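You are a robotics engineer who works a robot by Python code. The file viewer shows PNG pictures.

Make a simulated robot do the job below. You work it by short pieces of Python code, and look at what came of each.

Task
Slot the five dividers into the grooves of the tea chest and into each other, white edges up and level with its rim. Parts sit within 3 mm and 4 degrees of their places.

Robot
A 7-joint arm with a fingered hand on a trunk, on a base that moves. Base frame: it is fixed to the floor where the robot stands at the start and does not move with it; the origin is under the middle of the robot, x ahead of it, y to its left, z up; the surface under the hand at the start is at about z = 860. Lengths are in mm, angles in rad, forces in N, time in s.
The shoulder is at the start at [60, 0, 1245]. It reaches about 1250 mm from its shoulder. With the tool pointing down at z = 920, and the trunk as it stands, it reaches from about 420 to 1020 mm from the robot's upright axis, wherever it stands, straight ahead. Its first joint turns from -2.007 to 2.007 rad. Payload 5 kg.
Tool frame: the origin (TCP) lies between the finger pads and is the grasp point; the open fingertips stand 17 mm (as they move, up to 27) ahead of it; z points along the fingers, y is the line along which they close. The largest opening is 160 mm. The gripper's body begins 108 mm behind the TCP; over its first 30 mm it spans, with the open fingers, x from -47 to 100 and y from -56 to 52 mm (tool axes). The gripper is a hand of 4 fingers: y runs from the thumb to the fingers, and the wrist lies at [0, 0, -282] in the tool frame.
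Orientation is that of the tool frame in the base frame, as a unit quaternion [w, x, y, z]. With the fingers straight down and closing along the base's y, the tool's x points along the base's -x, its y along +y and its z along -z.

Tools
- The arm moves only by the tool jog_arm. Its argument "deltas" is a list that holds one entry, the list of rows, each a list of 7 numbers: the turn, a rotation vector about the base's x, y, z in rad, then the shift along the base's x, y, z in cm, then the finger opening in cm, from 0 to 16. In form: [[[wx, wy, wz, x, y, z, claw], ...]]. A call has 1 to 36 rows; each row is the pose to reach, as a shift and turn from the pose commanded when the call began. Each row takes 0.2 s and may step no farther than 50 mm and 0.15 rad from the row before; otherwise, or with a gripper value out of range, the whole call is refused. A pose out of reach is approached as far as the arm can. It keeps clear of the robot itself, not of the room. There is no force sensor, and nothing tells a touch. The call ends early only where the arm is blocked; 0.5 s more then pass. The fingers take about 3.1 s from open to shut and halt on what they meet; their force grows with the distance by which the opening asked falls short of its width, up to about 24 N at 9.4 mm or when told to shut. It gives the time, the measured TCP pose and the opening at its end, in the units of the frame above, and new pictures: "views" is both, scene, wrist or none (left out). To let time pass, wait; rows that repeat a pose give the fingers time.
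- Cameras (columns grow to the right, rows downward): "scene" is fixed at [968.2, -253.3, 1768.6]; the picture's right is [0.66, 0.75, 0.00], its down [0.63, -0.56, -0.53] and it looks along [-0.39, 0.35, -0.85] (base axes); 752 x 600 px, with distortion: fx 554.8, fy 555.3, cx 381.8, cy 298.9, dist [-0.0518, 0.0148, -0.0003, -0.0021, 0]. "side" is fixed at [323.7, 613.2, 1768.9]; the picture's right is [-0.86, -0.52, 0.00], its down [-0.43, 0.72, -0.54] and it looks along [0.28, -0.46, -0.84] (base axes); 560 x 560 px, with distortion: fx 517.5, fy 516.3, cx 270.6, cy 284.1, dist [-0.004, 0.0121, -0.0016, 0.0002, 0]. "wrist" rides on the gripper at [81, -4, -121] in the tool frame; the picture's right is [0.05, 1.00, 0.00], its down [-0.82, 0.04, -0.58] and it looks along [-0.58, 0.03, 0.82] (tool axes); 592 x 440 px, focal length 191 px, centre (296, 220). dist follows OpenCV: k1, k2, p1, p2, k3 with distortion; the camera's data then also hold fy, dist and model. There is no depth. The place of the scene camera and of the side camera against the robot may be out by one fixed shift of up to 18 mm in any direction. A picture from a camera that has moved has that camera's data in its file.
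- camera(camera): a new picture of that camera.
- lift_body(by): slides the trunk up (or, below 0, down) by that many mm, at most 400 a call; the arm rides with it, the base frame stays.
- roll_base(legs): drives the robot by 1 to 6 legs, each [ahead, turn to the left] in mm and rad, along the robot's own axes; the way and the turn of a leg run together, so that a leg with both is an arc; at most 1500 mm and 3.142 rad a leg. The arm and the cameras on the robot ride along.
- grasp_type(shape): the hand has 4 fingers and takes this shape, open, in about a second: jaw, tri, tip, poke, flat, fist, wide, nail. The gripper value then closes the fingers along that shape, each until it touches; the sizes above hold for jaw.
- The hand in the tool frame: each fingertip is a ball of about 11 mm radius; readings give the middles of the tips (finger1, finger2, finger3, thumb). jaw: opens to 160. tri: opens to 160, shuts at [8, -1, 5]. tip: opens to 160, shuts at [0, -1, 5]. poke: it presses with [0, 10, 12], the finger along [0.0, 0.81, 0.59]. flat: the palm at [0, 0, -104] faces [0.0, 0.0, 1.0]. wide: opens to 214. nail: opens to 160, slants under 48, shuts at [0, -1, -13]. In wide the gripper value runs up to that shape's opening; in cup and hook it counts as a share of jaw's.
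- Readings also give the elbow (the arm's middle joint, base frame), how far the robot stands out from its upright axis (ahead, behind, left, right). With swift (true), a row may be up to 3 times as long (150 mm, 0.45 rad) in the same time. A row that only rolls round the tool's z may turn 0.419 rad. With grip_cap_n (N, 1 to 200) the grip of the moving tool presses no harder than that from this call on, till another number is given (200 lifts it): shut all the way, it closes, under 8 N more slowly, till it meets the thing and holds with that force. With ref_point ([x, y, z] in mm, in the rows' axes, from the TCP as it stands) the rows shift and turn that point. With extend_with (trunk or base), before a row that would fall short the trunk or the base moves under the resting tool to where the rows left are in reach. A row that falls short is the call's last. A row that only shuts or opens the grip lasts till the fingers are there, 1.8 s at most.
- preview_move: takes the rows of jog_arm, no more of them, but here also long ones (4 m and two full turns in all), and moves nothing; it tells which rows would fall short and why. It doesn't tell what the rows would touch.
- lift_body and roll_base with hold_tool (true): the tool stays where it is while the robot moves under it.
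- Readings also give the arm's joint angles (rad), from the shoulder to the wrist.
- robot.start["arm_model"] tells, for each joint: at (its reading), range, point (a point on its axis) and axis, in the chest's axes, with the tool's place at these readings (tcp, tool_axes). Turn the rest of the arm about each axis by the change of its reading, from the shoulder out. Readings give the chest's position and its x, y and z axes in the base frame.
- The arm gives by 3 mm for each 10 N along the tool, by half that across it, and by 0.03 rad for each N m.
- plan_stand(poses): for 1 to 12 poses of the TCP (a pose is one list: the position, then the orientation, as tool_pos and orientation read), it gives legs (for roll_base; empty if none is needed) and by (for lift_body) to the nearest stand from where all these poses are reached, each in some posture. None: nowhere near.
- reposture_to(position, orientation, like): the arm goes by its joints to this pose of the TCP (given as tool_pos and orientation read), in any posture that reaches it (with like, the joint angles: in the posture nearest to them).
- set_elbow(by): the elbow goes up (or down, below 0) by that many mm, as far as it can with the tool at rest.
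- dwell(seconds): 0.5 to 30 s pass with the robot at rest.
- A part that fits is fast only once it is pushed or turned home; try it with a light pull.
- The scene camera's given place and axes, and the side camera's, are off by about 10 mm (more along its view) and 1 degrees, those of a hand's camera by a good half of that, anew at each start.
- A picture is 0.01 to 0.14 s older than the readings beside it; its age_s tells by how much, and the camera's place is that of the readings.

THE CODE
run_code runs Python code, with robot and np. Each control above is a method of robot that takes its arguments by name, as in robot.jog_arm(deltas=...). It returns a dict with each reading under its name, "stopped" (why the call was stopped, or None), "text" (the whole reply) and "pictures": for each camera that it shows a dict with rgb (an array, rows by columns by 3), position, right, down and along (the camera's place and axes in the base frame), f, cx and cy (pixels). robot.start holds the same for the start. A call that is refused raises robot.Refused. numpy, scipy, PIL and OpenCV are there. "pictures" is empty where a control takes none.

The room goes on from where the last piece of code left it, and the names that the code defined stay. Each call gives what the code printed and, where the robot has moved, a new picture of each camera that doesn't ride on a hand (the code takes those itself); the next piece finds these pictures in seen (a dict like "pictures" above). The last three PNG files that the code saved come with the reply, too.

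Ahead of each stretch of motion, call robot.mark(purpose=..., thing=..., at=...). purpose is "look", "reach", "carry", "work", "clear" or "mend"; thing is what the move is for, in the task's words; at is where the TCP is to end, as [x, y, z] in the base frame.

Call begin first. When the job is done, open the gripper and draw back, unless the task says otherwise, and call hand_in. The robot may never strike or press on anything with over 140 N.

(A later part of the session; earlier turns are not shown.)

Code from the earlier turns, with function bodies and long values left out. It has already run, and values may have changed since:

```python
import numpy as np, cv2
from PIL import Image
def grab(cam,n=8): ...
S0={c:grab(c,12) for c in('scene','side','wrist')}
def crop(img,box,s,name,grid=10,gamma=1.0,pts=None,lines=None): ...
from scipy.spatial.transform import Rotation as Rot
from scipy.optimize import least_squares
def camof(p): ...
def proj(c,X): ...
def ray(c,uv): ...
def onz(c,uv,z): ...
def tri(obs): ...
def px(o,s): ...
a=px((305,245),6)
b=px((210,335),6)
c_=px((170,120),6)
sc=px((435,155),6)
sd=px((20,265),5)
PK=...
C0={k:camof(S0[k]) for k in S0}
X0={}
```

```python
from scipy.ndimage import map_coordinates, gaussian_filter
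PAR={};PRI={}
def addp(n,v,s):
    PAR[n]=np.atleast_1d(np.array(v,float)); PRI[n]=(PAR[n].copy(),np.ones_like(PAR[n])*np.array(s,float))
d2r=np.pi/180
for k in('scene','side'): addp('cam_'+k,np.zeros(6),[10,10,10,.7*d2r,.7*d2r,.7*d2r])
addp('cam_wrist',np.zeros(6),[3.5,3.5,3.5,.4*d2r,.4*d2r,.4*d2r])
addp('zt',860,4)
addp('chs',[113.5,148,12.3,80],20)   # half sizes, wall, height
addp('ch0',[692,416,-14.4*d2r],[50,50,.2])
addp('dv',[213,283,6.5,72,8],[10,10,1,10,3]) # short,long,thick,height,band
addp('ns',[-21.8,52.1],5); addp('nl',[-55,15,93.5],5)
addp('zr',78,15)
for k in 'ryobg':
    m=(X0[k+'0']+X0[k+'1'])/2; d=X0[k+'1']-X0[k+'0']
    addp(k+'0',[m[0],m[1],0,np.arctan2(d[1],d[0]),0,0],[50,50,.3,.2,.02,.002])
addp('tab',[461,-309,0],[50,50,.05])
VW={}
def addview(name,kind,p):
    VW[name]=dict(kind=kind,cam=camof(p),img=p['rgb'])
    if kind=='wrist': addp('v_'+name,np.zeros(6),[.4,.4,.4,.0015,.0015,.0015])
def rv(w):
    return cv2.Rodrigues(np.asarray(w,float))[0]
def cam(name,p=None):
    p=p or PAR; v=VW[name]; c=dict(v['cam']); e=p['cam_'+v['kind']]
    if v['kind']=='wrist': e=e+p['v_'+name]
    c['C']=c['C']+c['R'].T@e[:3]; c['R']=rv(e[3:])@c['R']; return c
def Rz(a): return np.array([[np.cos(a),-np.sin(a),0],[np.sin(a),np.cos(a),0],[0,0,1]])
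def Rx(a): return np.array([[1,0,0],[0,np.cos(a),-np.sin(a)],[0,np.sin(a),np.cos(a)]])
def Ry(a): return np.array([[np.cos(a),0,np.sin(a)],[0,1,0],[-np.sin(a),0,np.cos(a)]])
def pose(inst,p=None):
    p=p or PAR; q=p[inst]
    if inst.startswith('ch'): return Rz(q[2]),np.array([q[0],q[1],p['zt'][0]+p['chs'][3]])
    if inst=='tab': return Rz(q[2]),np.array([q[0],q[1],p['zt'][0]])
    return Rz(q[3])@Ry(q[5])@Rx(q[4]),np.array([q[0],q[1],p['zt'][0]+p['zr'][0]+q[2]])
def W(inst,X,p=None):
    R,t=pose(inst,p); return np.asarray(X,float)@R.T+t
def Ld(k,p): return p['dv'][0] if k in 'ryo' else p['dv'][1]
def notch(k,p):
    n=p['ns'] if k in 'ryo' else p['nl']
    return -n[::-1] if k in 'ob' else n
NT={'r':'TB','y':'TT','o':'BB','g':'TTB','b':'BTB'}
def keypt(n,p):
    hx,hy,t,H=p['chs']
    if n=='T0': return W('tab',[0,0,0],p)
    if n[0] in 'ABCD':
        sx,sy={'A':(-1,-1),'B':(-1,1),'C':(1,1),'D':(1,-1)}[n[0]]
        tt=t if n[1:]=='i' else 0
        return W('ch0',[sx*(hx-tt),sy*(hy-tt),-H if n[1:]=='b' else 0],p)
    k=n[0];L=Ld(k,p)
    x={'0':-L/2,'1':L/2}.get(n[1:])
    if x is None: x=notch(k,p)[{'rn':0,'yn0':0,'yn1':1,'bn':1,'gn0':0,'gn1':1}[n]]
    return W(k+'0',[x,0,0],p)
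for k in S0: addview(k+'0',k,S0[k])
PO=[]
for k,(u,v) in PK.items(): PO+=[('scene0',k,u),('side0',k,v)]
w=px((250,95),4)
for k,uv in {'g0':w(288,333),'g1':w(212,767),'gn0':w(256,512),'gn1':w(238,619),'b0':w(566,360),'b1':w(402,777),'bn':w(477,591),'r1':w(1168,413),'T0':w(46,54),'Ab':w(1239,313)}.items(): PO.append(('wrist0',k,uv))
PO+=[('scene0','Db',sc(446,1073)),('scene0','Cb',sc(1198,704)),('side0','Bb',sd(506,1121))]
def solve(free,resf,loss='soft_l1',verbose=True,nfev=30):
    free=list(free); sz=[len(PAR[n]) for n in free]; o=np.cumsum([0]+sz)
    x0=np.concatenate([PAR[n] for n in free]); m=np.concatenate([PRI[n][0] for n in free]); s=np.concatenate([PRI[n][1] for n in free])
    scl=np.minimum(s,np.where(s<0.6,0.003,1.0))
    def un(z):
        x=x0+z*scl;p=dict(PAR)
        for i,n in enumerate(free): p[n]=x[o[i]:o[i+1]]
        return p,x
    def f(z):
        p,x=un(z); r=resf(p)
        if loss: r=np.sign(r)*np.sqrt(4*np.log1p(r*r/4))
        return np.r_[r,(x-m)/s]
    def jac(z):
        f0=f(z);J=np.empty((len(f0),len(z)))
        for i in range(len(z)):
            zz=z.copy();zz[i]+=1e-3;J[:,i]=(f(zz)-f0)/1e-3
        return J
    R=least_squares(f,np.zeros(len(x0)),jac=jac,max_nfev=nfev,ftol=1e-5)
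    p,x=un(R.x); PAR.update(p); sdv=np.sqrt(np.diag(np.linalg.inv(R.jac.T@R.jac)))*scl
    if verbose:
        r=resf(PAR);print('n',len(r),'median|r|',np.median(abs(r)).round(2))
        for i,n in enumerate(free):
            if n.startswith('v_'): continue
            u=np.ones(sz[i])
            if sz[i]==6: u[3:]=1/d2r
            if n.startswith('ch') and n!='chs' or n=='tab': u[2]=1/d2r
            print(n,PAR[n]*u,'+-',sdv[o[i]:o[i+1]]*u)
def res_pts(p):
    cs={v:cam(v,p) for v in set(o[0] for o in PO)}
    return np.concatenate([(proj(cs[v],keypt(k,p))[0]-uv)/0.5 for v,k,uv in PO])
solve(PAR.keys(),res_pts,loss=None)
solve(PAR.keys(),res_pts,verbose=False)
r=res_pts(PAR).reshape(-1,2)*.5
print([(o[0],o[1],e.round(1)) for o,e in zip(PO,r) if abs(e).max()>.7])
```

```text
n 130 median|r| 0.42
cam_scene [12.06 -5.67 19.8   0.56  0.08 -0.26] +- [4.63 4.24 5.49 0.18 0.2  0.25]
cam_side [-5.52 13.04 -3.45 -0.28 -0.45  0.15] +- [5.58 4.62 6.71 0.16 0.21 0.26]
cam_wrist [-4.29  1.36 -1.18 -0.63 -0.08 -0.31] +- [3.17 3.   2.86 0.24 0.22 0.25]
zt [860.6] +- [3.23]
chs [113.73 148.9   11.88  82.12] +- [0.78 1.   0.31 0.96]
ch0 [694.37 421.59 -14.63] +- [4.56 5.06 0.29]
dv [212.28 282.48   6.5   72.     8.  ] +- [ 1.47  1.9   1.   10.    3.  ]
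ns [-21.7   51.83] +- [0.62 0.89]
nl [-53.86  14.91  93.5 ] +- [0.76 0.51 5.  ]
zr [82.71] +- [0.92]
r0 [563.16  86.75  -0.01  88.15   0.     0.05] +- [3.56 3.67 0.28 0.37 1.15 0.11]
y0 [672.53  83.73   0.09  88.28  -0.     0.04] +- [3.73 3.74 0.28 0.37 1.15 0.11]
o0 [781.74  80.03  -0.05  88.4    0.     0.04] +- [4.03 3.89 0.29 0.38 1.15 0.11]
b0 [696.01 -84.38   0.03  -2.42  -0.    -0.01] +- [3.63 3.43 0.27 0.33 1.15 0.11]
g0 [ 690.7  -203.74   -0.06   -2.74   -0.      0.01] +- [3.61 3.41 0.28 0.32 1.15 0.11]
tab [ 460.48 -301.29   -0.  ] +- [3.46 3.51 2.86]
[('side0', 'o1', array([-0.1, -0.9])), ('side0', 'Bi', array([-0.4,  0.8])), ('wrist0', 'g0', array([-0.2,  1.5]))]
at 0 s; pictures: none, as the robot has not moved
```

```python
PAR['dv'][3]=74; 
addp('gw',[8.5,6.0],[2,2])  # groove width, depth
def edges(inst,p):
    E={}
    if inst=='tab':
        E['x']=([0,0,0],[520,0,0],None); E['y']=([0,0,0],[0,950,0],None); return E
    if inst.startswith('ch'):
        hx,hy,t,H=p['chs']; ix,iy=hx-t,hy-t
        for s in(-1,1):
            E['ox%d'%s]=([s*hx,-hy,0],[s*hx,hy,0],None); E['oy%d'%s]=([-hx,s*hy,0],[hx,s*hy,0],None)
            E['bx%d'%s]=([s*hx,-hy,-H],[s*hx,hy,-H],None); E['by%d'%s]=([-hx,s*hy,-H],[hx,s*hy,-H],None)
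            b=np.r_[-iy-7,p['nl'],iy+7]
            for i in range(4): E['ix%d_%d'%(s,i)]=([s*ix,b[i]+9,0],[s*ix,b[i+1]-9,0],None)
            b=np.r_[-ix-7,-p['ns'][::-1],ix+7]
            for i in range(3): E['iy%d_%d'%(s,i)]=([b[i]+9,s*iy,0],[b[i+1]-9,s*iy,0],None)
            for s2 in(-1,1): E['v%d%d'%(s,s2)]=([s*hx,s2*hy,-H],[s*hx,s2*hy,0],None)
        return E
    k=inst[0];L=Ld(k,p)/2;th=p['dv'][2]/2;h=p['dv'][3];wb=p['dv'][4]
    b=np.r_[-L-5,notch(k,p),L+5]
    for s in(-1,1):
        for i in range(len(b)-1):
            E['t%d_%d'%(s,i)]=([b[i]+8,s*th,0],[b[i+1]-8,s*th,0],('top',s))
            E['w%d_%d'%(s,i)]=([b[i]+8,s*th,-wb],[b[i+1]-8,s*th,-wb],('face',s))
            E['b%d_%d'%(s,i)]=([b[i]+12,s*th,-h],[b[i+1]-12,s*th,-h],('bot',s))
        for e in(-1,1):
            E['e%d_%d'%(s,e)]=([e*L,s*th,-h+10],[e*L,s*th,-wb-2],('end',s,e))
    return E
def boxes(inst,p):
    if inst=='tab': return []
    if inst.startswith('ch'):
        hx,hy,t,H=p['chs']
        return [([-hx,-hy,-H],[-hx+t,hy,0]),([hx-t,-hy,-H],[hx,hy,0]),([-hx,-hy,-H],[hx,-hy+t,0]),([-hx,hy-t,-H],[hx,hy,0]),([-hx,-hy,-H],[hx,hy,-H+7])]
    L=Ld(inst[0],p)/2;th=p['dv'][2]/2
    B=[([-L,-th,-p['dv'][3]],[L,th,0])]
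    if inst[1:]=='0':
        for e in(-1,1): B.append(([e*(L-32)-14,-24,-80],[e*(L-32)+14,24,-56]))
    return B
def occluded(C,X,insts,p,m=0.3):
    occ=np.zeros(len(X),bool)
    for it in insts:
        R,t=pose(it,p); c=(C-t)@R; D=(X-t)@R-c
        for lo,hi in boxes(it,p):
            lo=np.array(lo)+m;hi=np.array(hi)-m
            with np.errstate(divide='ignore',invalid='ignore'):
                t1=(lo-c)/D;t2=(hi-c)/D
            tn=np.minimum(t1,t2).max(1);tf=np.maximum(t1,t2).min(1)
            occ|=(tn<tf)&(tn<0.9995)&(tf>0)
    return occ
def lin(img): return (img.astype(np.float32)/255)**GAM*255
GAM=1.0
EO={}
def measure(vn,insts,allinsts=None,r=2.5,mask=None,step=3.0,gmin=7):
    v=VW[vn];c=cam(vn);img=lin(v['img']);Hh,Ww=img.shape[:2];allinsts=allinsts or v.get('insts') or insts
    if mask is None: mask=v.get('mask')
    for it in insts:
        out=[];R,t=pose(it);cl=(c['C']-t)@R
        for en,(A,B,tag) in edges(it,PAR).items():
            A=np.array(A,float);B=np.array(B,float)
            if tag:
                s=tag[1];th=PAR['dv'][2]/2;fv=s*cl[1]>th
                bandpx=np.linalg.norm(np.cross(np.r_[np.diff(proj(c,W(it,[A,B])),axis=0)[0],0]/ (1e-9+np.linalg.norm(np.diff(proj(c,W(it,[A,B])),axis=0))),np.r_[np.diff(proj(c,W(it,[(A+B)/2,(A+B)/2+[0,0,-8]])),axis=0)[0],0]))
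                if tag[0]=='top' and fv and bandpx>0.35: continue
                if tag[0] in('face','bot') and (not fv or bandpx<0.5): continue
                if tag[0]=='end':
                    ev=tag[2]*cl[0]>abs(A[0])
                    if ev==fv or (not fv and not ev): continue
                    if bandpx<0: continue
            P2=W(it,[A,B]); z=(P2-c['C'])@c['R'][2]
            if z.min()<15: continue
            uv=proj(c,P2);ln=np.linalg.norm(uv[1]-uv[0]);n=int(min(ln/step,60))
            if n<2 or ln<6: continue
            ts=(np.arange(n)+.5)/n; ts=ts[(ts*ln>2)&((1-ts)*ln>2)]
            if len(ts)==0: continue
            X=P2[0]+ts[:,None]*(P2[1]-P2[0]);u=proj(c,X);tg=proj(c,X+1e-3*(P2[1]-P2[0]))-u;tg/=np.linalg.norm(tg,axis=1)[:,None];nr=np.c_[-tg[:,1],tg[:,0]]
            ok=~occluded(c['C'],X,allinsts,PAR)&(u[:,0]>5)&(u[:,0]<Ww-6)&(u[:,1]>5)&(u[:,1]<Hh-6)
            if mask is not None: ok&=~mask[np.clip(u[:,1].round().astype(int),0,Hh-1),np.clip(u[:,0].round().astype(int),0,Ww-1)]
            if ok.sum()<1: continue
            ts,u,tg,nr=ts[ok],u[ok],tg[ok],nr[ok]
            ss=np.arange(-r-1,r+1.01,.125);al=np.array([-1.5,-.75,0,.75,1.5])
            G=u[:,None,None,:]+ss[None,:,None,None]*nr[:,None,None,:]+al[None,None,:,None]*tg[:,None,None,:]
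            pr=np.stack([map_coordinates(img[...,ch],[G[...,1],G[...,0]],order=1).mean(2) for ch in range(3)],-1)
            g=np.linalg.norm(pr[:,12:]-pr[:,:-12],axis=2)/1.5;sm=ss[6:-6]
            gw_=g*np.exp(-.5*(sm/(r*1.2))**2)
            j=gw_.argmax(1);good=(j>1)&(j<len(sm)-2)&(g[np.arange(len(j)),j]>gmin)
            off=np.zeros(len(j))
            for i in np.where(good)[0]:
                gg=g[i];jj=j[i]
                while jj<len(sm)-1 and gg[jj+1]>gg[jj]: jj+=1
                while jj>0 and gg[jj-1]>gg[jj]: jj-=1
                lo=jj;hi=jj;thv=.7*gg[jj]
                while lo>0 and thv<gg[lo-1]<=gg[lo]+1e-6: lo-=1
                while hi<len(sm)-1 and thv<gg[hi+1]<=gg[hi]+1e-6: hi+=1
                ww=gg[lo:hi+1]-thv;off[i]=(ww*sm[lo:hi+1]).sum()/ww.sum()
            if good.sum()<1: continue
            out.append(dict(en=en,ts=ts[good],uv=(u+off[:,None]*nr)[good],nr=nr[good],sig=0.3*max(1,np.sqrt(good.sum()/4))))
        EO[(vn,it)]=out
def res_edges(p,keys):
    cs={};es={};out=[np.zeros(0)]
    for vn,it in keys:
        obs=EO[(vn,it)]
        if not obs: continue
        if vn not in cs: cs[vn]=cam(vn,p)
        if it not in es: es[it]=edges(it,p)
        X=np.concatenate([np.array(es[it][o['en']][0])+o['ts'][:,None]*(np.array(es[it][o['en']][1])-np.array(es[it][o['en']][0])) for o in obs])
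        u=proj(cs[vn],W(it,X,p))
        out.append(((u-np.concatenate([o['uv'] for o in obs]))*np.concatenate([o['nr']/o['sig'] for o in obs])).sum(1))
    return np.concatenate(out)
def show(vn,insts,box,s,name,gamma=.8,pts=True,wire=True):
    c=cam(vn);Ls=[];Ps=[]
    for it in insts:
        E=edges(it,PAR)
        if wire:
          for en,(A,B,tag) in E.items():
            X=W(it,np.linspace(A,B,14))
            if ((X-c['C'])@c['R'][2]).min()<15: continue
            oc=occluded(c['C'],X,VW[vn].get('insts',insts),PAR);u=proj(c,X)
            Ls+=[(u[i],u[i+1]) for i in range(13) if not(oc[i] or oc[i+1]) and abs(u[i:i+2]).max()<3000]
        if pts:
            for o in EO.get((vn,it),[]): Ps+=list(o['uv'])
    crop(VW[vn]['img'],box,s,name,gamma=gamma,lines=Ls,pts=Ps)
ALL0=['tab','ch0','r0','y0','o0','b0','g0']
for k in S0: VW[k+'0']['insts']=ALL0
mk=np.zeros((440,592),np.uint8)
cv2.fillPoly(mk,[np.array([w(*q) for q in[(690,270),(770,300),(885,335),(900,400),(1065,500),(1060,600),(1210,960),(1300,1400),(400,1400),(500,960),(540,720),(515,570),(565,450),(620,410),(620,320)]]).astype(np.int32)],1)
mk[:,:200]=1
VW['wrist0']['mask']=mk>0
mk=np.zeros((600,752),bool);mk[:400,:235]=1;VW['scene0']['mask']=mk
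for r_ in(3,2,1.5):
    for k in S0: measure(k+'0',ALL0,r=r_)
    keys=list(EO)
    solve(PAR.keys(),lambda p:np.r_[res_edges(p,keys),res_pts(p)*.5],verbose=r_==1.5,nfev=8)
show('scene0',ALL0,(305,155,665,455),4,'a.png')
show('side0',ALL0,(20,120,385,500),3.5,'b.png')
show('wrist0',ALL0,(250,95,592,335),4,'c.png')
```

```text
n 1872 median|r| 0.37
cam_scene [16.76 -6.5  19.73  0.6   0.16 -0.07] +- [4.17 3.42 5.39 0.08 0.15 0.24]
cam_side [-8.35 15.59 -2.27 -0.37 -0.44  0.37] +- [5.14 3.83 6.47 0.06 0.16 0.24]
cam_wrist [-4.26  2.07 -1.01 -0.43 -0.28 -0.23] +- [3.16 2.94 2.79 0.12 0.18 0.23]
zt [860.41] +- [3.12]
chs [114.27 149.01  11.72  82.53] +- [0.73 0.95 0.12 0.59]
ch0 [695.1  424.54 -14.47] +- [4.41 4.93 0.28]
dv [212.57 281.79   5.8   74.08  10.53] +- [1.4  1.82 0.12 0.57 0.31]
ns [-21.1   52.87] +- [1.04 1.48]
nl [-53.69  15.02  93.83] +- [1.24 0.88 4.99]
zr [83.75] +- [0.64]
r0 [566.67  89.04   0.56  88.45   0.24   0.05] +- [3.4  3.53 0.23 0.29 0.18 0.1 ]
y0 [675.79  85.27   0.08  88.34   0.18   0.08] +- [3.58 3.61 0.22 0.29 0.17 0.1 ]
o0 [784.74  83.    -0.39  88.36  -0.28   0.03] +- [3.87 3.78 0.24 0.29 0.17 0.11]
b0 [698.58 -80.7   -0.26  -2.39  -0.59  -0.04] +- [3.47 3.33 0.21 0.28 0.13 0.09]
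g0 [ 693.55 -200.92    0.02   -2.49    0.19    0.06] +- [3.47 3.31 0.23 0.28 0.24 0.09]
tab [ 462.87 -303.53   -1.17] +- [3.25 3.3  0.28]
gw [8.5 6. ] +- [2. 2.]
at 0 s; pictures: a.png, b.png, c.png
```

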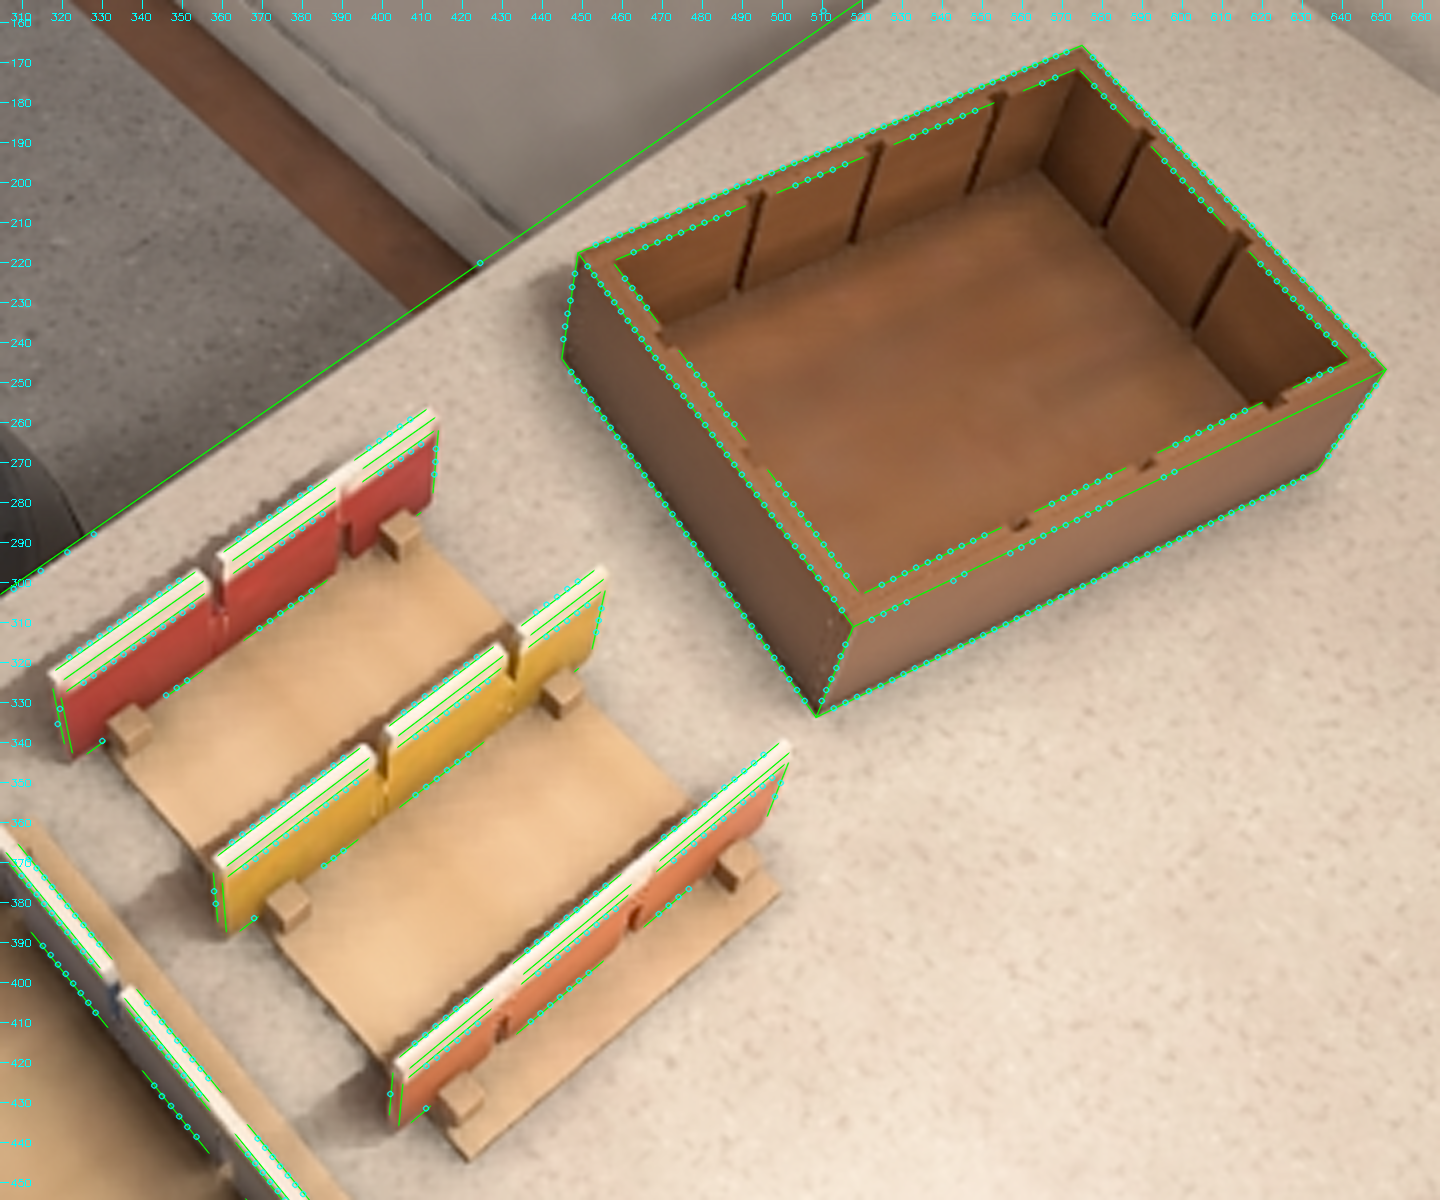

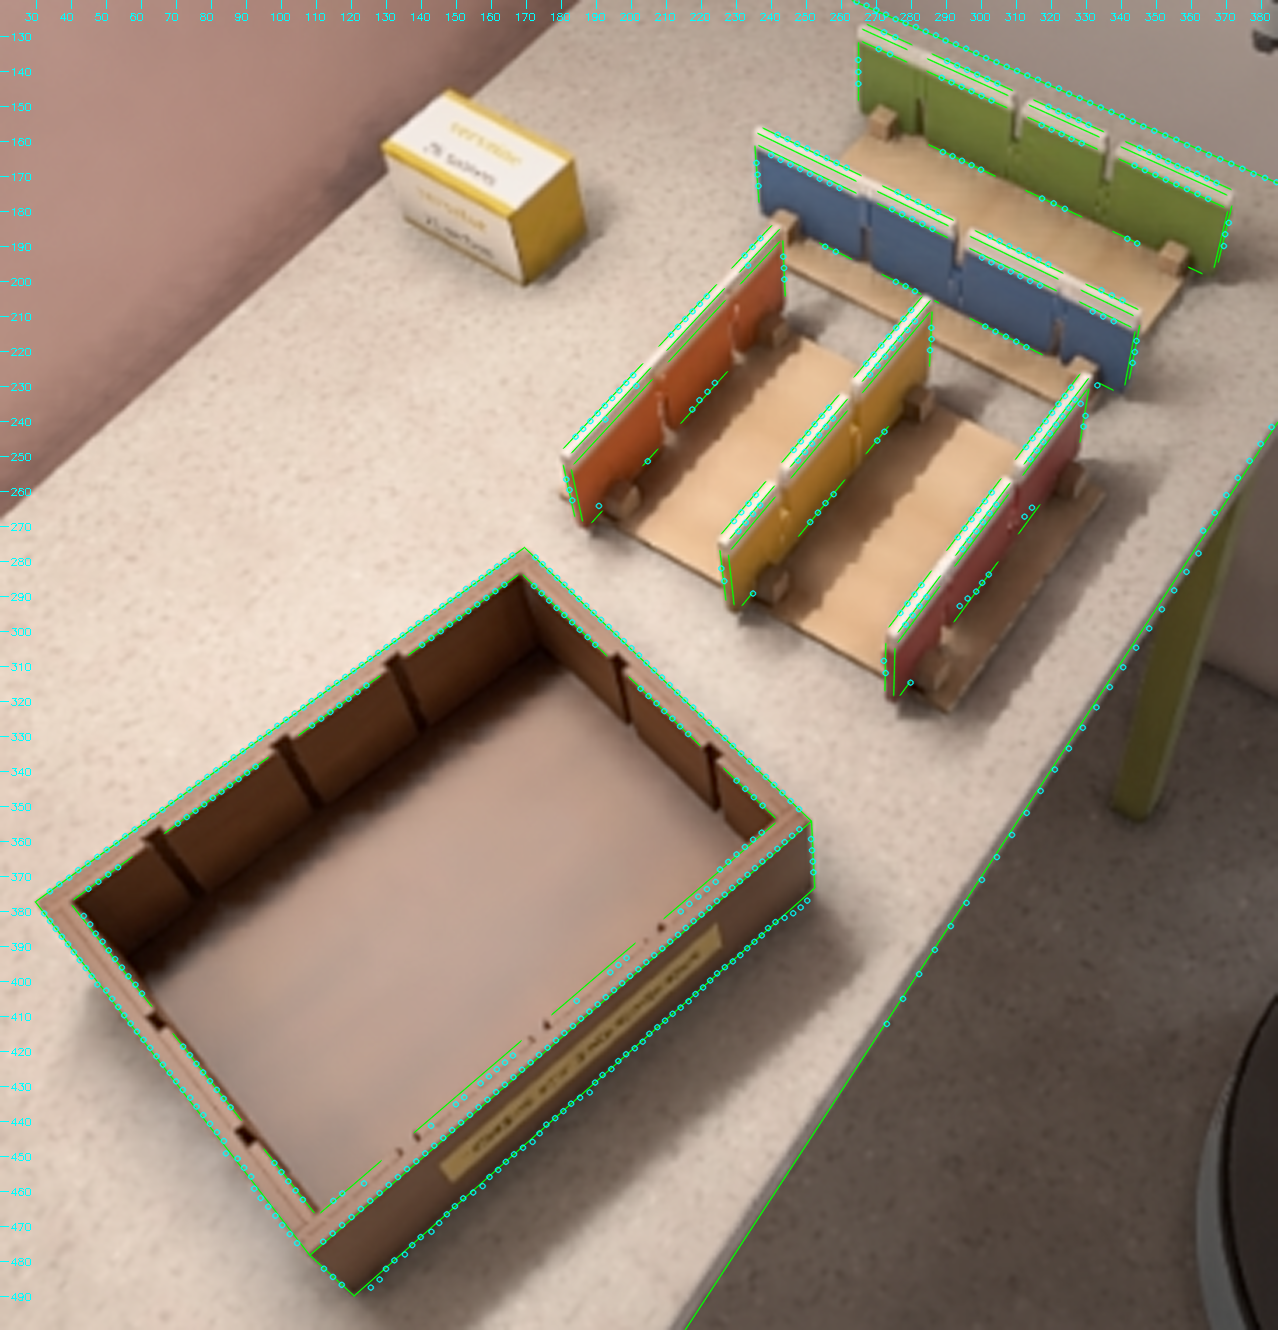

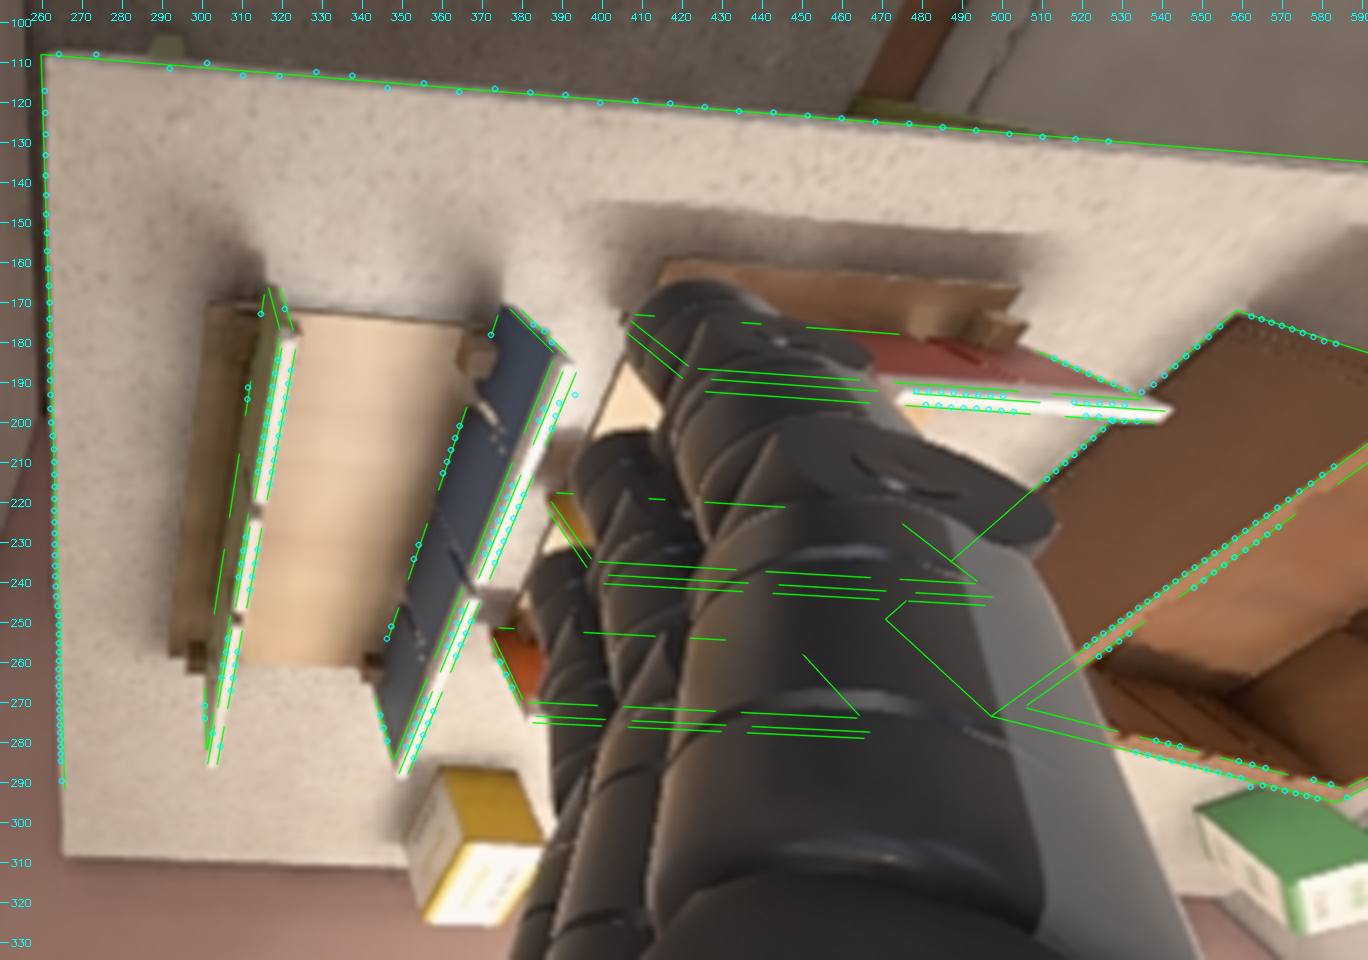

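```python
from scipy.spatial.transform import Slerp
def Rdown(a):  # tool x along angle a, z down
    return np.array([[np.cos(a),np.sin(a),0],[np.sin(a),-np.cos(a),0],[0,0,-1]])
def q2R(q): return Rot.from_quat([q[1],q[2],q[3],q[0]]).as_matrix()
CMD=dict(p=np.array(robot.start['tool_pos']),R=Rdown(np.pi),g=160.)
LAST=robot.start
def plan(wps,vmax=42,wmax=.13,rnd=0.,nmin=2,ease=True):
    # wps: (pos,R,gap) ; returns list of poses along a rounded path with eased speed
    K=[(CMD['p'],CMD['R'],CMD['g'])]+[(np.array(p,float),R,g) for p,R,g in wps]
    Pp=np.array([k[0] for k in K]);G=np.array([k[2] for k in K],float)
    RV=np.array([Rot.from_matrix(k[1]@CMD['R'].T).as_rotvec() for k in K])
    seg=np.maximum(np.linalg.norm(np.diff(Pp,axis=0),axis=1)/vmax,np.linalg.norm(np.diff(RV,axis=0),axis=1)/wmax)+1e-6
    s=np.r_[0,np.cumsum(seg)];T=s[-1];Y=np.c_[RV,Pp-CMD['p'],G]
    f=lambda u:np.array([np.interp(u,s,Y[:,j]) for j in range(7)]).T
    n=max(nmin,int(np.ceil(T+(2 if ease else 0))))
    v=np.ones(n)
    if ease and n>=5: v[0]=v[-1]=.3;v[1]=v[-2]=.7
    elif ease and n>=3: v[0]=v[-1]=.5
    u=np.cumsum(v)/v.sum()*T;rows=[]
    for x in u:
        h=min(rnd,x,T-x); rows.append(f(np.linspace(x-h,x+h,15)).mean(0))
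    return np.array(rows)
def torows(Y): return [[*map(float,y[:3]),*map(float,y[3:6]/10),float(y[6]/10)] for y in Y]
def send(Y,**kw):
    global LAST
    r=robot.jog_arm(deltas=[torows(Y)],**kw);LAST=r;y=Y[-1]
    CMD.update(p=CMD['p']+y[3:6],R=rv(y[:3])@CMD['R'],g=float(y[6]))
    Rm=q2R(r['orientation'])
    print('t',r['clock'],'stopped',r['stopped'],'pos',r['tool_pos'],'cmd',CMD['p'],'rot err deg',Rot.from_matrix(Rm@CMD['R'].T).as_rotvec()/d2r,'gap',r['finger_gap'],'\n tips',r['fingertips'],'q',r['joint angles'])
    return r
tgt=W('y0',[-4,0,0]);ay=PAR['y0'][3]
pre=tgt+[0,0,60]
Y=plan([(np.r_[(CMD['p'][:2]*.25+pre[:2]*.75),1070],Rdown(ay+.23*(np.pi-ay)),60),(pre,Rdown(ay),40)],rnd=2)
Y[:,6]=np.maximum(40,160-11*np.arange(1,len(Y)+1))
print(Y.round(2)); print(robot.preview_move(deltas=[torows(Y)])['text'])
robot.mark(purpose='reach',thing='yellow divider',at=[float(x) for x in tgt+[0,0,-10]])
r=send(Y);print(r['text'])
def snap(tag,cams=('scene','side','wrist'),insts=None):
    for k in cams:
        addview(k+tag,k,grab(k,10 if k=='wrist' else 4)); VW[k+tag]['insts']=insts
        VW[k+tag]['rd']={a:LAST[a] for a in('tool_pos','orientation','fingertips','finger_gap')}
snap('1',insts=ALL0)
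show('wrist1',ALL0[1:],(0,0,592,440),2.4,'c.png',pts=False)
```

```text
[[   0.      0.     -0.04    3.73    7.16   -1.33  149.  ]
 [   0.      0.     -0.12   12.44   23.85   -4.45  138.  ]
 [   0.      0.     -0.25   24.89   47.71   -8.89  127.  ]
 [   0.      0.     -0.37   37.33   71.56  -13.34  116.  ]
 [   0.      0.     -0.49   49.77   95.42  -17.78  105.  ]
 [   0.      0.     -0.62   62.22  119.27  -22.23   94.  ]
 [   0.      0.     -0.74   74.66  143.12  -26.67   83.  ]
 [   0.      0.     -0.86   87.1   166.98  -31.12   72.  ]
 [   0.      0.     -0.98   99.56  190.85  -35.68   61.  ]
 [   0.      0.     -1.11  112.24  215.17  -43.05   50.  ]
 [   0.      0.     -1.23  125.24  240.09  -54.26   40.  ]
 [   0.      0.     -1.35  138.53  265.56  -69.     40.  ]
 [   0.      0.     -1.48  152.19  291.75  -88.27   40.  ]
 [   0.      0.     -1.56  161.91  310.39 -103.67   40.  ]
 [   0.      0.     -1.6   166.08  318.37 -110.27   40.  ]]
every row is in reach
fingertips at the last pose, as now bent (base frame): [[767.0, 109.0, 998.0], [767.0, 79.0, 998.0], [766.0, 49.0, 998.0], [585.0, 84.0, 1001.0]]
t 3.5 stopped None pos [675.8, 83.8, 1005.1] cmd [ 675.68   81.27 1004.23] rot err deg [-0.16  0.16  0.04] gap 40.8 
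 tips [[30.1, 30.7, 6.0], [-0.2, 30.6, 6.4], [-30.1, 31.1, 6.1], [-0.4, -33.0, 3.5]] q [0.04, 0.607, 0.22, 1.915, -0.209, 0.646, 0.342]
clock: 3.5
tool_pos: [675.8, 83.8, 1005.1]
orientation: [0.0, 0.717, 0.697, -0.002]
finger_gap: 40.8
shape: jaw
fingertips: [[30.1, 30.7, 6.0], [-0.2, 30.6, 6.4], [-30.1, 31.1, 6.1], [-0.4, -33.0, 3.5]]
joint angles: [0.04, 0.607, 0.22, 1.915, -0.209, 0.646, 0.342]
elbow: [377.6, -2.8, 1630.3]
joints allow a turn about the tool's z of: [3.665, -4.014]
trunk travel left (down, up): [-600.0, 390.0]
robot x, y, heading: [-0.1, -1.9, -0.003]
stands out: [756.0, 310.0, 350.0, 350.0]
chest position: [0.7, -1.1, 1243.7]
chest axes: [[1.0, 0.0, -0.0001], [0.0, 1.0, 0.0], [0.0001, 0.0, 1.0]]
at 4 s; pictures: scene, side, c.png
```

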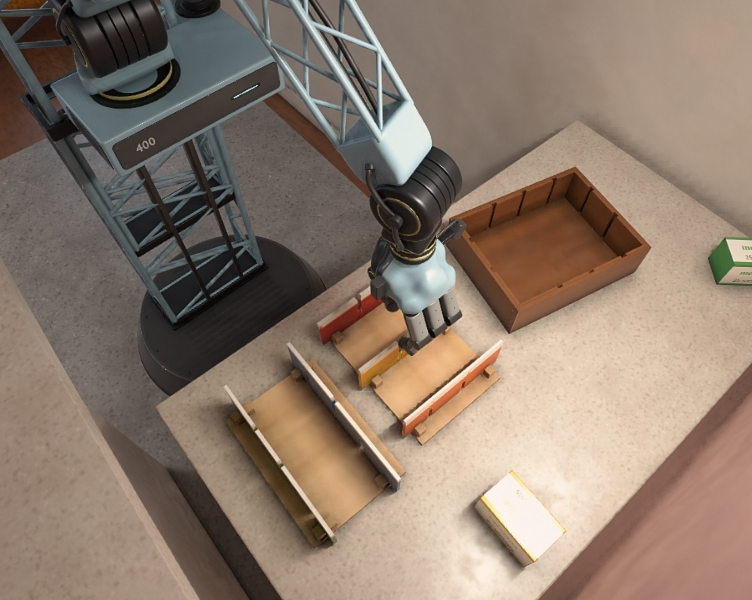

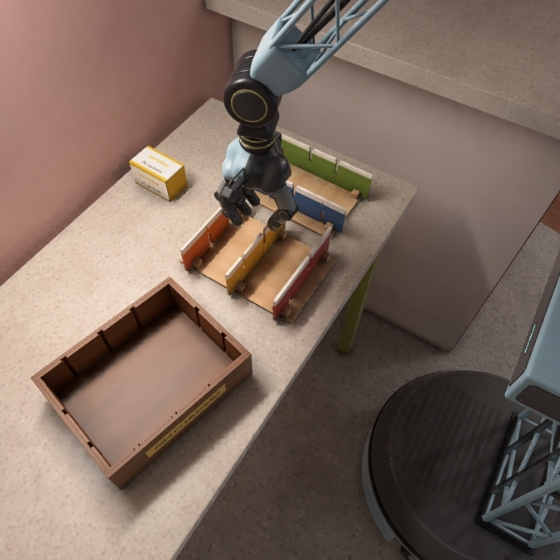

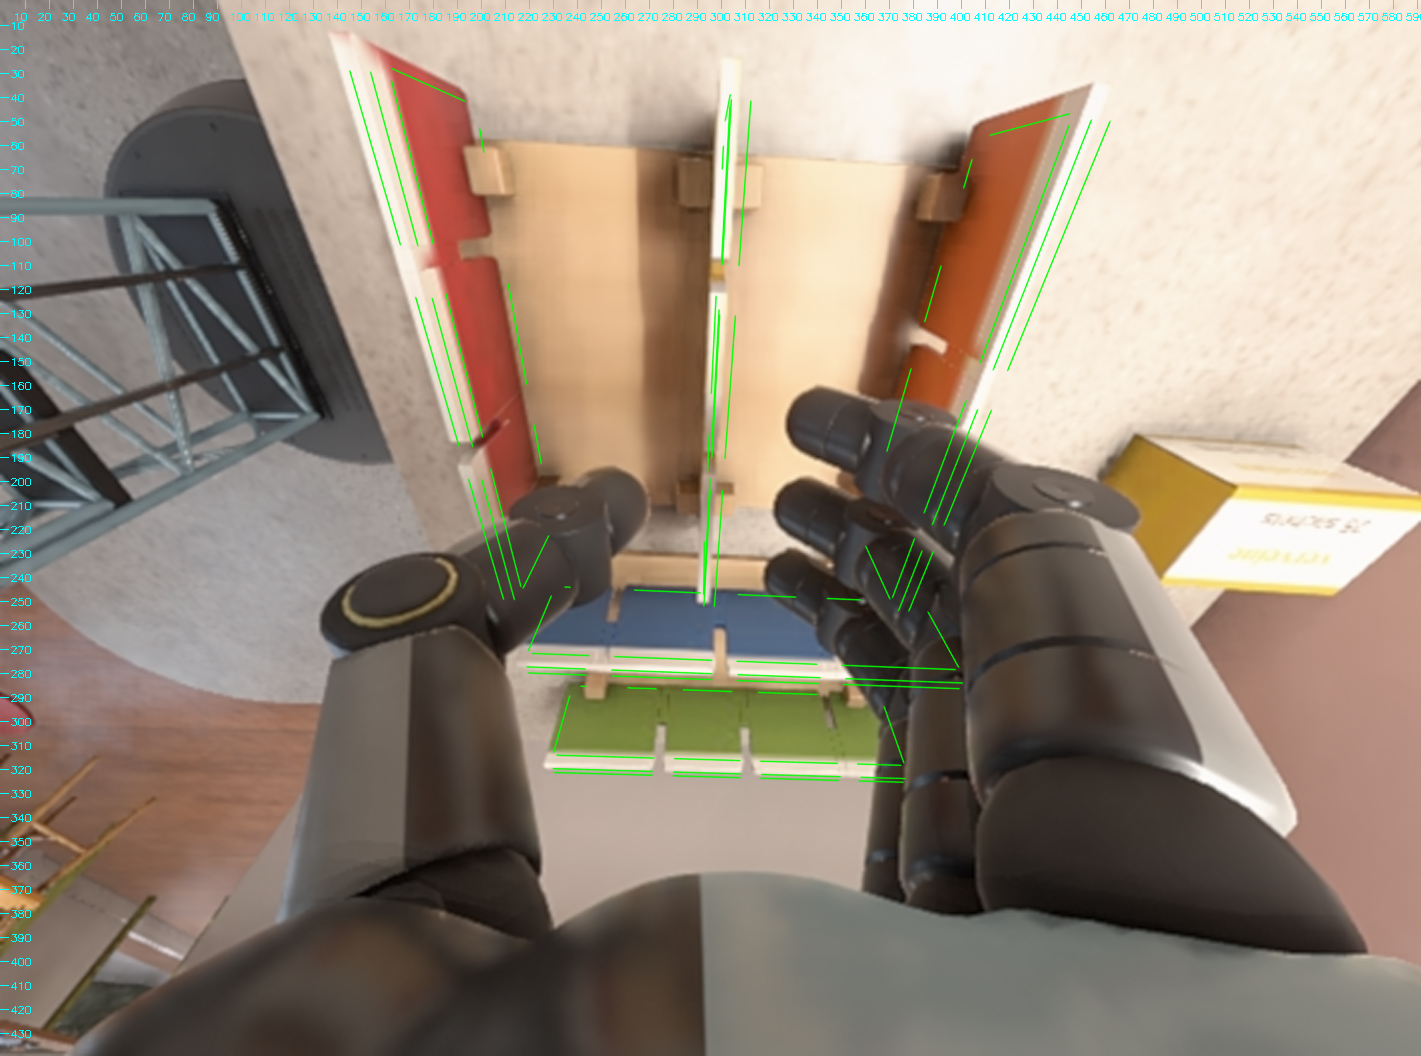

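```python
crop(VW['wrist1']['img'],(225,145,385,265),8,'a.png',gamma=.7)
crop(VW['wrist1']['img'],(130,0,470,180),4,'b.png',gamma=1.6)
c=VW['wrist1']['cam'];Rm=q2R(LAST['orientation']);print((c['R']@Rm).round(4),Rm.T@(c['C']-LAST['tool_pos']))
c=VW['wrist0']['cam'];Rm=q2R(robot.start['orientation']);print((c['R']@Rm).round(4),Rm.T@(c['C']-robot.start['tool_pos']))
```

```text
[[ 0.05  1.   -0.  ]
 [-0.82  0.04 -0.58]
 [-0.58  0.03  0.82]] [  78.78   -4.17 -120.32]
[[ 0.05  1.   -0.  ]
 [-0.81  0.04 -0.58]
 [-0.58  0.03  0.82]] [  80.41   -4.24 -121.4 ]
at 4 s; pictures: a.png, b.png
```

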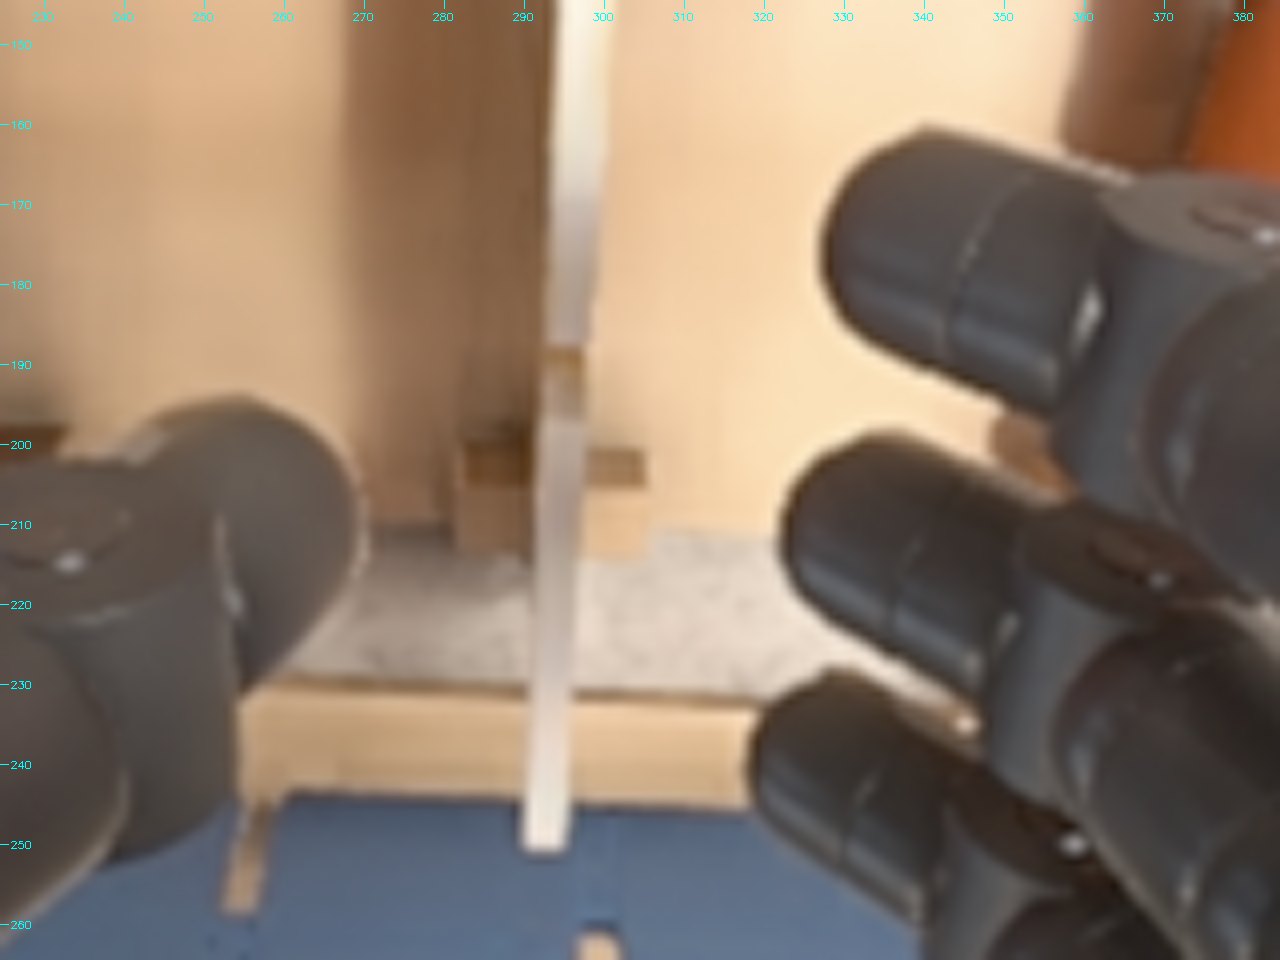

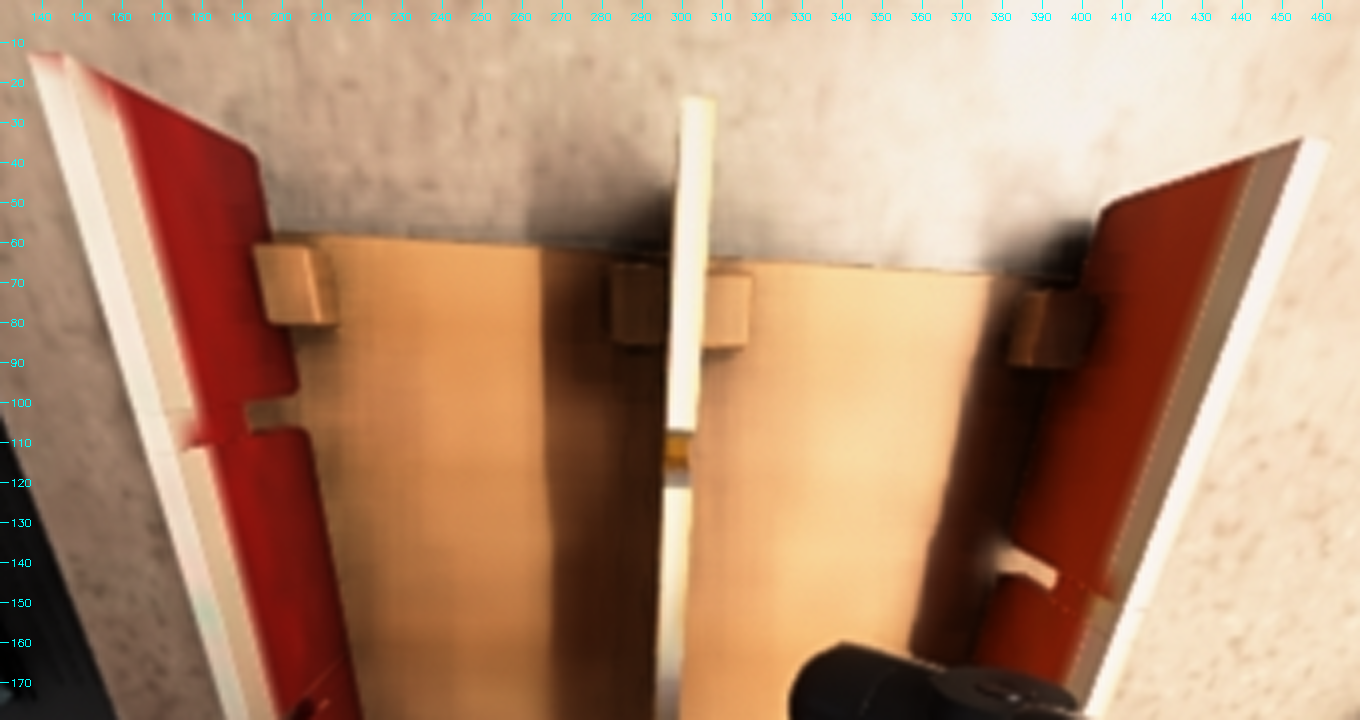

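```python
rr=robot.camera(camera='wrist');print({k:v for k,v in rr.items() if k!='pictures'},rr['pictures']['wrist']['position'],VW['wrist1']['cam']['C'])
np.set_printoptions(precision=4)
for vn,rd in(('wrist0',robot.start),('wrist1',LAST)):
    c=VW[vn]['cam'];Rm=q2R(rd['orientation']);print(c['R']@Rm)
np.set_printoptions(precision=2)
VW['wrist0']['rd']={a:robot.start[a] for a in('tool_pos','orientation','fingertips','finger_gap')}
MR=Rot.from_matrix([VW[v]['cam']['R']@q2R(VW[v]['rd']['orientation']) for v in('wrist0','wrist1')]).mean().as_matrix()
MC=np.array([80.6,-4.2,-121.0])
wb_=px((130,0),4);wa_=px((225,145),8)
PO+=[('wrist1','r1',wb_(46,53)),('wrist1','y1',wb_(699,97)),('wrist1','o1',wb_(1314,140)),('wrist1','y0',wa_(545,853)),('wrist1','yn1',wb_(679,459)),('wrist1','yn0',wa_(565,384))]
PO=[o for o in PO if o[1]!='T0']
for k in list(EO):
    if k[1]=='tab': del EO[k]
ALL0=ALL0[1:]
def handmask(img,thr=105,dil=4):
    g=img.astype(int);m=((g.max(2)<thr)&(g.max(2)-g.min(2)<28)).astype(np.uint8)
    m=cv2.morphologyEx(m,cv2.MORPH_OPEN,np.ones((5,5),np.uint8));m=cv2.morphologyEx(m,cv2.MORPH_CLOSE,np.ones((9,9),np.uint8))
    return cv2.dilate(m,np.ones((2*dil+1,2*dil+1),np.uint8))>0
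mk=handmask(VW['wrist1']['img']);mk[335:]=1;VW['wrist1']['mask']=mk
keys=list(EO);FREE=[n for n in PAR if n not in('tab','gw')]
solve(FREE,lambda p:np.r_[res_edges(p,keys),res_pts(p)*.7],loss=None,verbose=False,nfev=6)
for r_ in(2,1.5):
    for k in ('scene0','side0','wrist0','wrist1'): measure(k,ALL0,r=r_)
    keys=list(EO)
    solve(FREE,lambda p:np.r_[res_edges(p,keys),res_pts(p)*.6],verbose=r_==1.5,nfev=8)
def toolcam(p=None):
    p=p or PAR;e=p['cam_wrist'];c=dict(VW['wrist0']['cam']);c['C']=MC+MR.T@e[:3];c['R']=rv(e[3:])@MR;return c
def toolpose(vn):
    c=VW[vn]['cam'];R=c['R'].T@MR;return R,c['C']-R@MC
print(toolpose('wrist1'))
def ball(c,X,r,n=24):
    d=X-c['C'];D=np.linalg.norm(d);d=d/D;a=np.cross(d,[1,0,.1]);a/=np.linalg.norm(a);b=np.cross(d,a);t=np.linspace(0,2*np.pi,n+1)
    return proj(c,X-d*r*r/D+r*np.sqrt(1-r*r/D/D)*(np.outer(np.cos(t),a)+np.outer(np.sin(t),b)))
Ls=[]
for tp in [[30,31,6],[0,31,6],[-30,31,6],[0,-33,3.7]]:
    u=ball(toolcam(),np.array(tp,float),11);Ls+=[(u[i],u[i+1]) for i in range(24)]
crop(VW['wrist1']['img'],(225,145,385,265),8,'a.png',gamma=.7,lines=Ls)
show('wrist1',ALL0,(130,0,470,335),4,'c.png',gamma=1.2)
```

```text
{'stopped': None, 'text': 'taken', 'taken': ''} [ 674.2  163.  1125.2] [ 674.2  163.  1125.2]
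[[ 0.0492  0.9988 -0.0004]
 [-0.815   0.0399 -0.578 ]
 [-0.5773  0.0288  0.816 ]]
[[ 0.0486  0.9988 -0.    ]
 [-0.8161  0.0397 -0.5765]
 [-0.5758  0.0281  0.8171]]
n 2104 median|r| 0.36
cam_scene [17.27 -6.   23.73  0.51 -0.    0.15] +- [1.63 2.02 3.72 0.08 0.15 0.22]
cam_side [-9.09 13.35 -2.8  -0.12 -0.35  0.49] +- [4.1  2.61 5.29 0.07 0.15 0.22]
cam_wrist [-0.24  3.07 -0.19 -0.47 -0.3  -0.15] +- [1.54 1.91 2.28 0.08 0.16 0.22]
zt [861.37] +- [2.75]
chs [114.13 148.97  11.66  81.87] +- [0.55 0.71 0.11 0.48]
ch0 [695.16 427.82 -14.32] +- [2.64 2.83 0.26]
dv [212.35 281.36   6.08  74.    11.77] +- [1.04 1.35 0.08 0.39 0.16]
ns [-21.19  52.48] +- [0.69 0.67]
nl [-53.39  15.04  93.82] +- [1.06 0.76 5.  ]
zr [82.12] +- [0.6]
r0 [567.83  92.62   0.38  88.63   0.52   0.03] +- [1.48 1.55 0.23 0.26 0.12 0.09]
y0 [676.46  89.32   0.14  88.54  -0.1    0.1 ] +- [1.25 1.35 0.22 0.26 0.15 0.1 ]
o0 [785.15  87.21  -0.53  88.55  -0.37   0.02] +- [1.22 1.31 0.22 0.26 0.12 0.09]
b0 [699.62 -76.71  -0.04  -2.32  -0.16  -0.01] +- [0.73 0.69 0.19 0.26 0.12 0.07]
g0 [ 694.92 -196.58    0.05   -2.37    0.66    0.12] +- [0.74 0.58 0.23 0.26 0.23 0.08]
(array([[ 0.03,  1.  , -0.  ],
       [ 1.  , -0.03, -0.  ],
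       [-0.  , -0.  , -1.  ]]), array([ 675.72,   82.09, 1004.34]))
at 4 s; pictures: a.png, c.png
```

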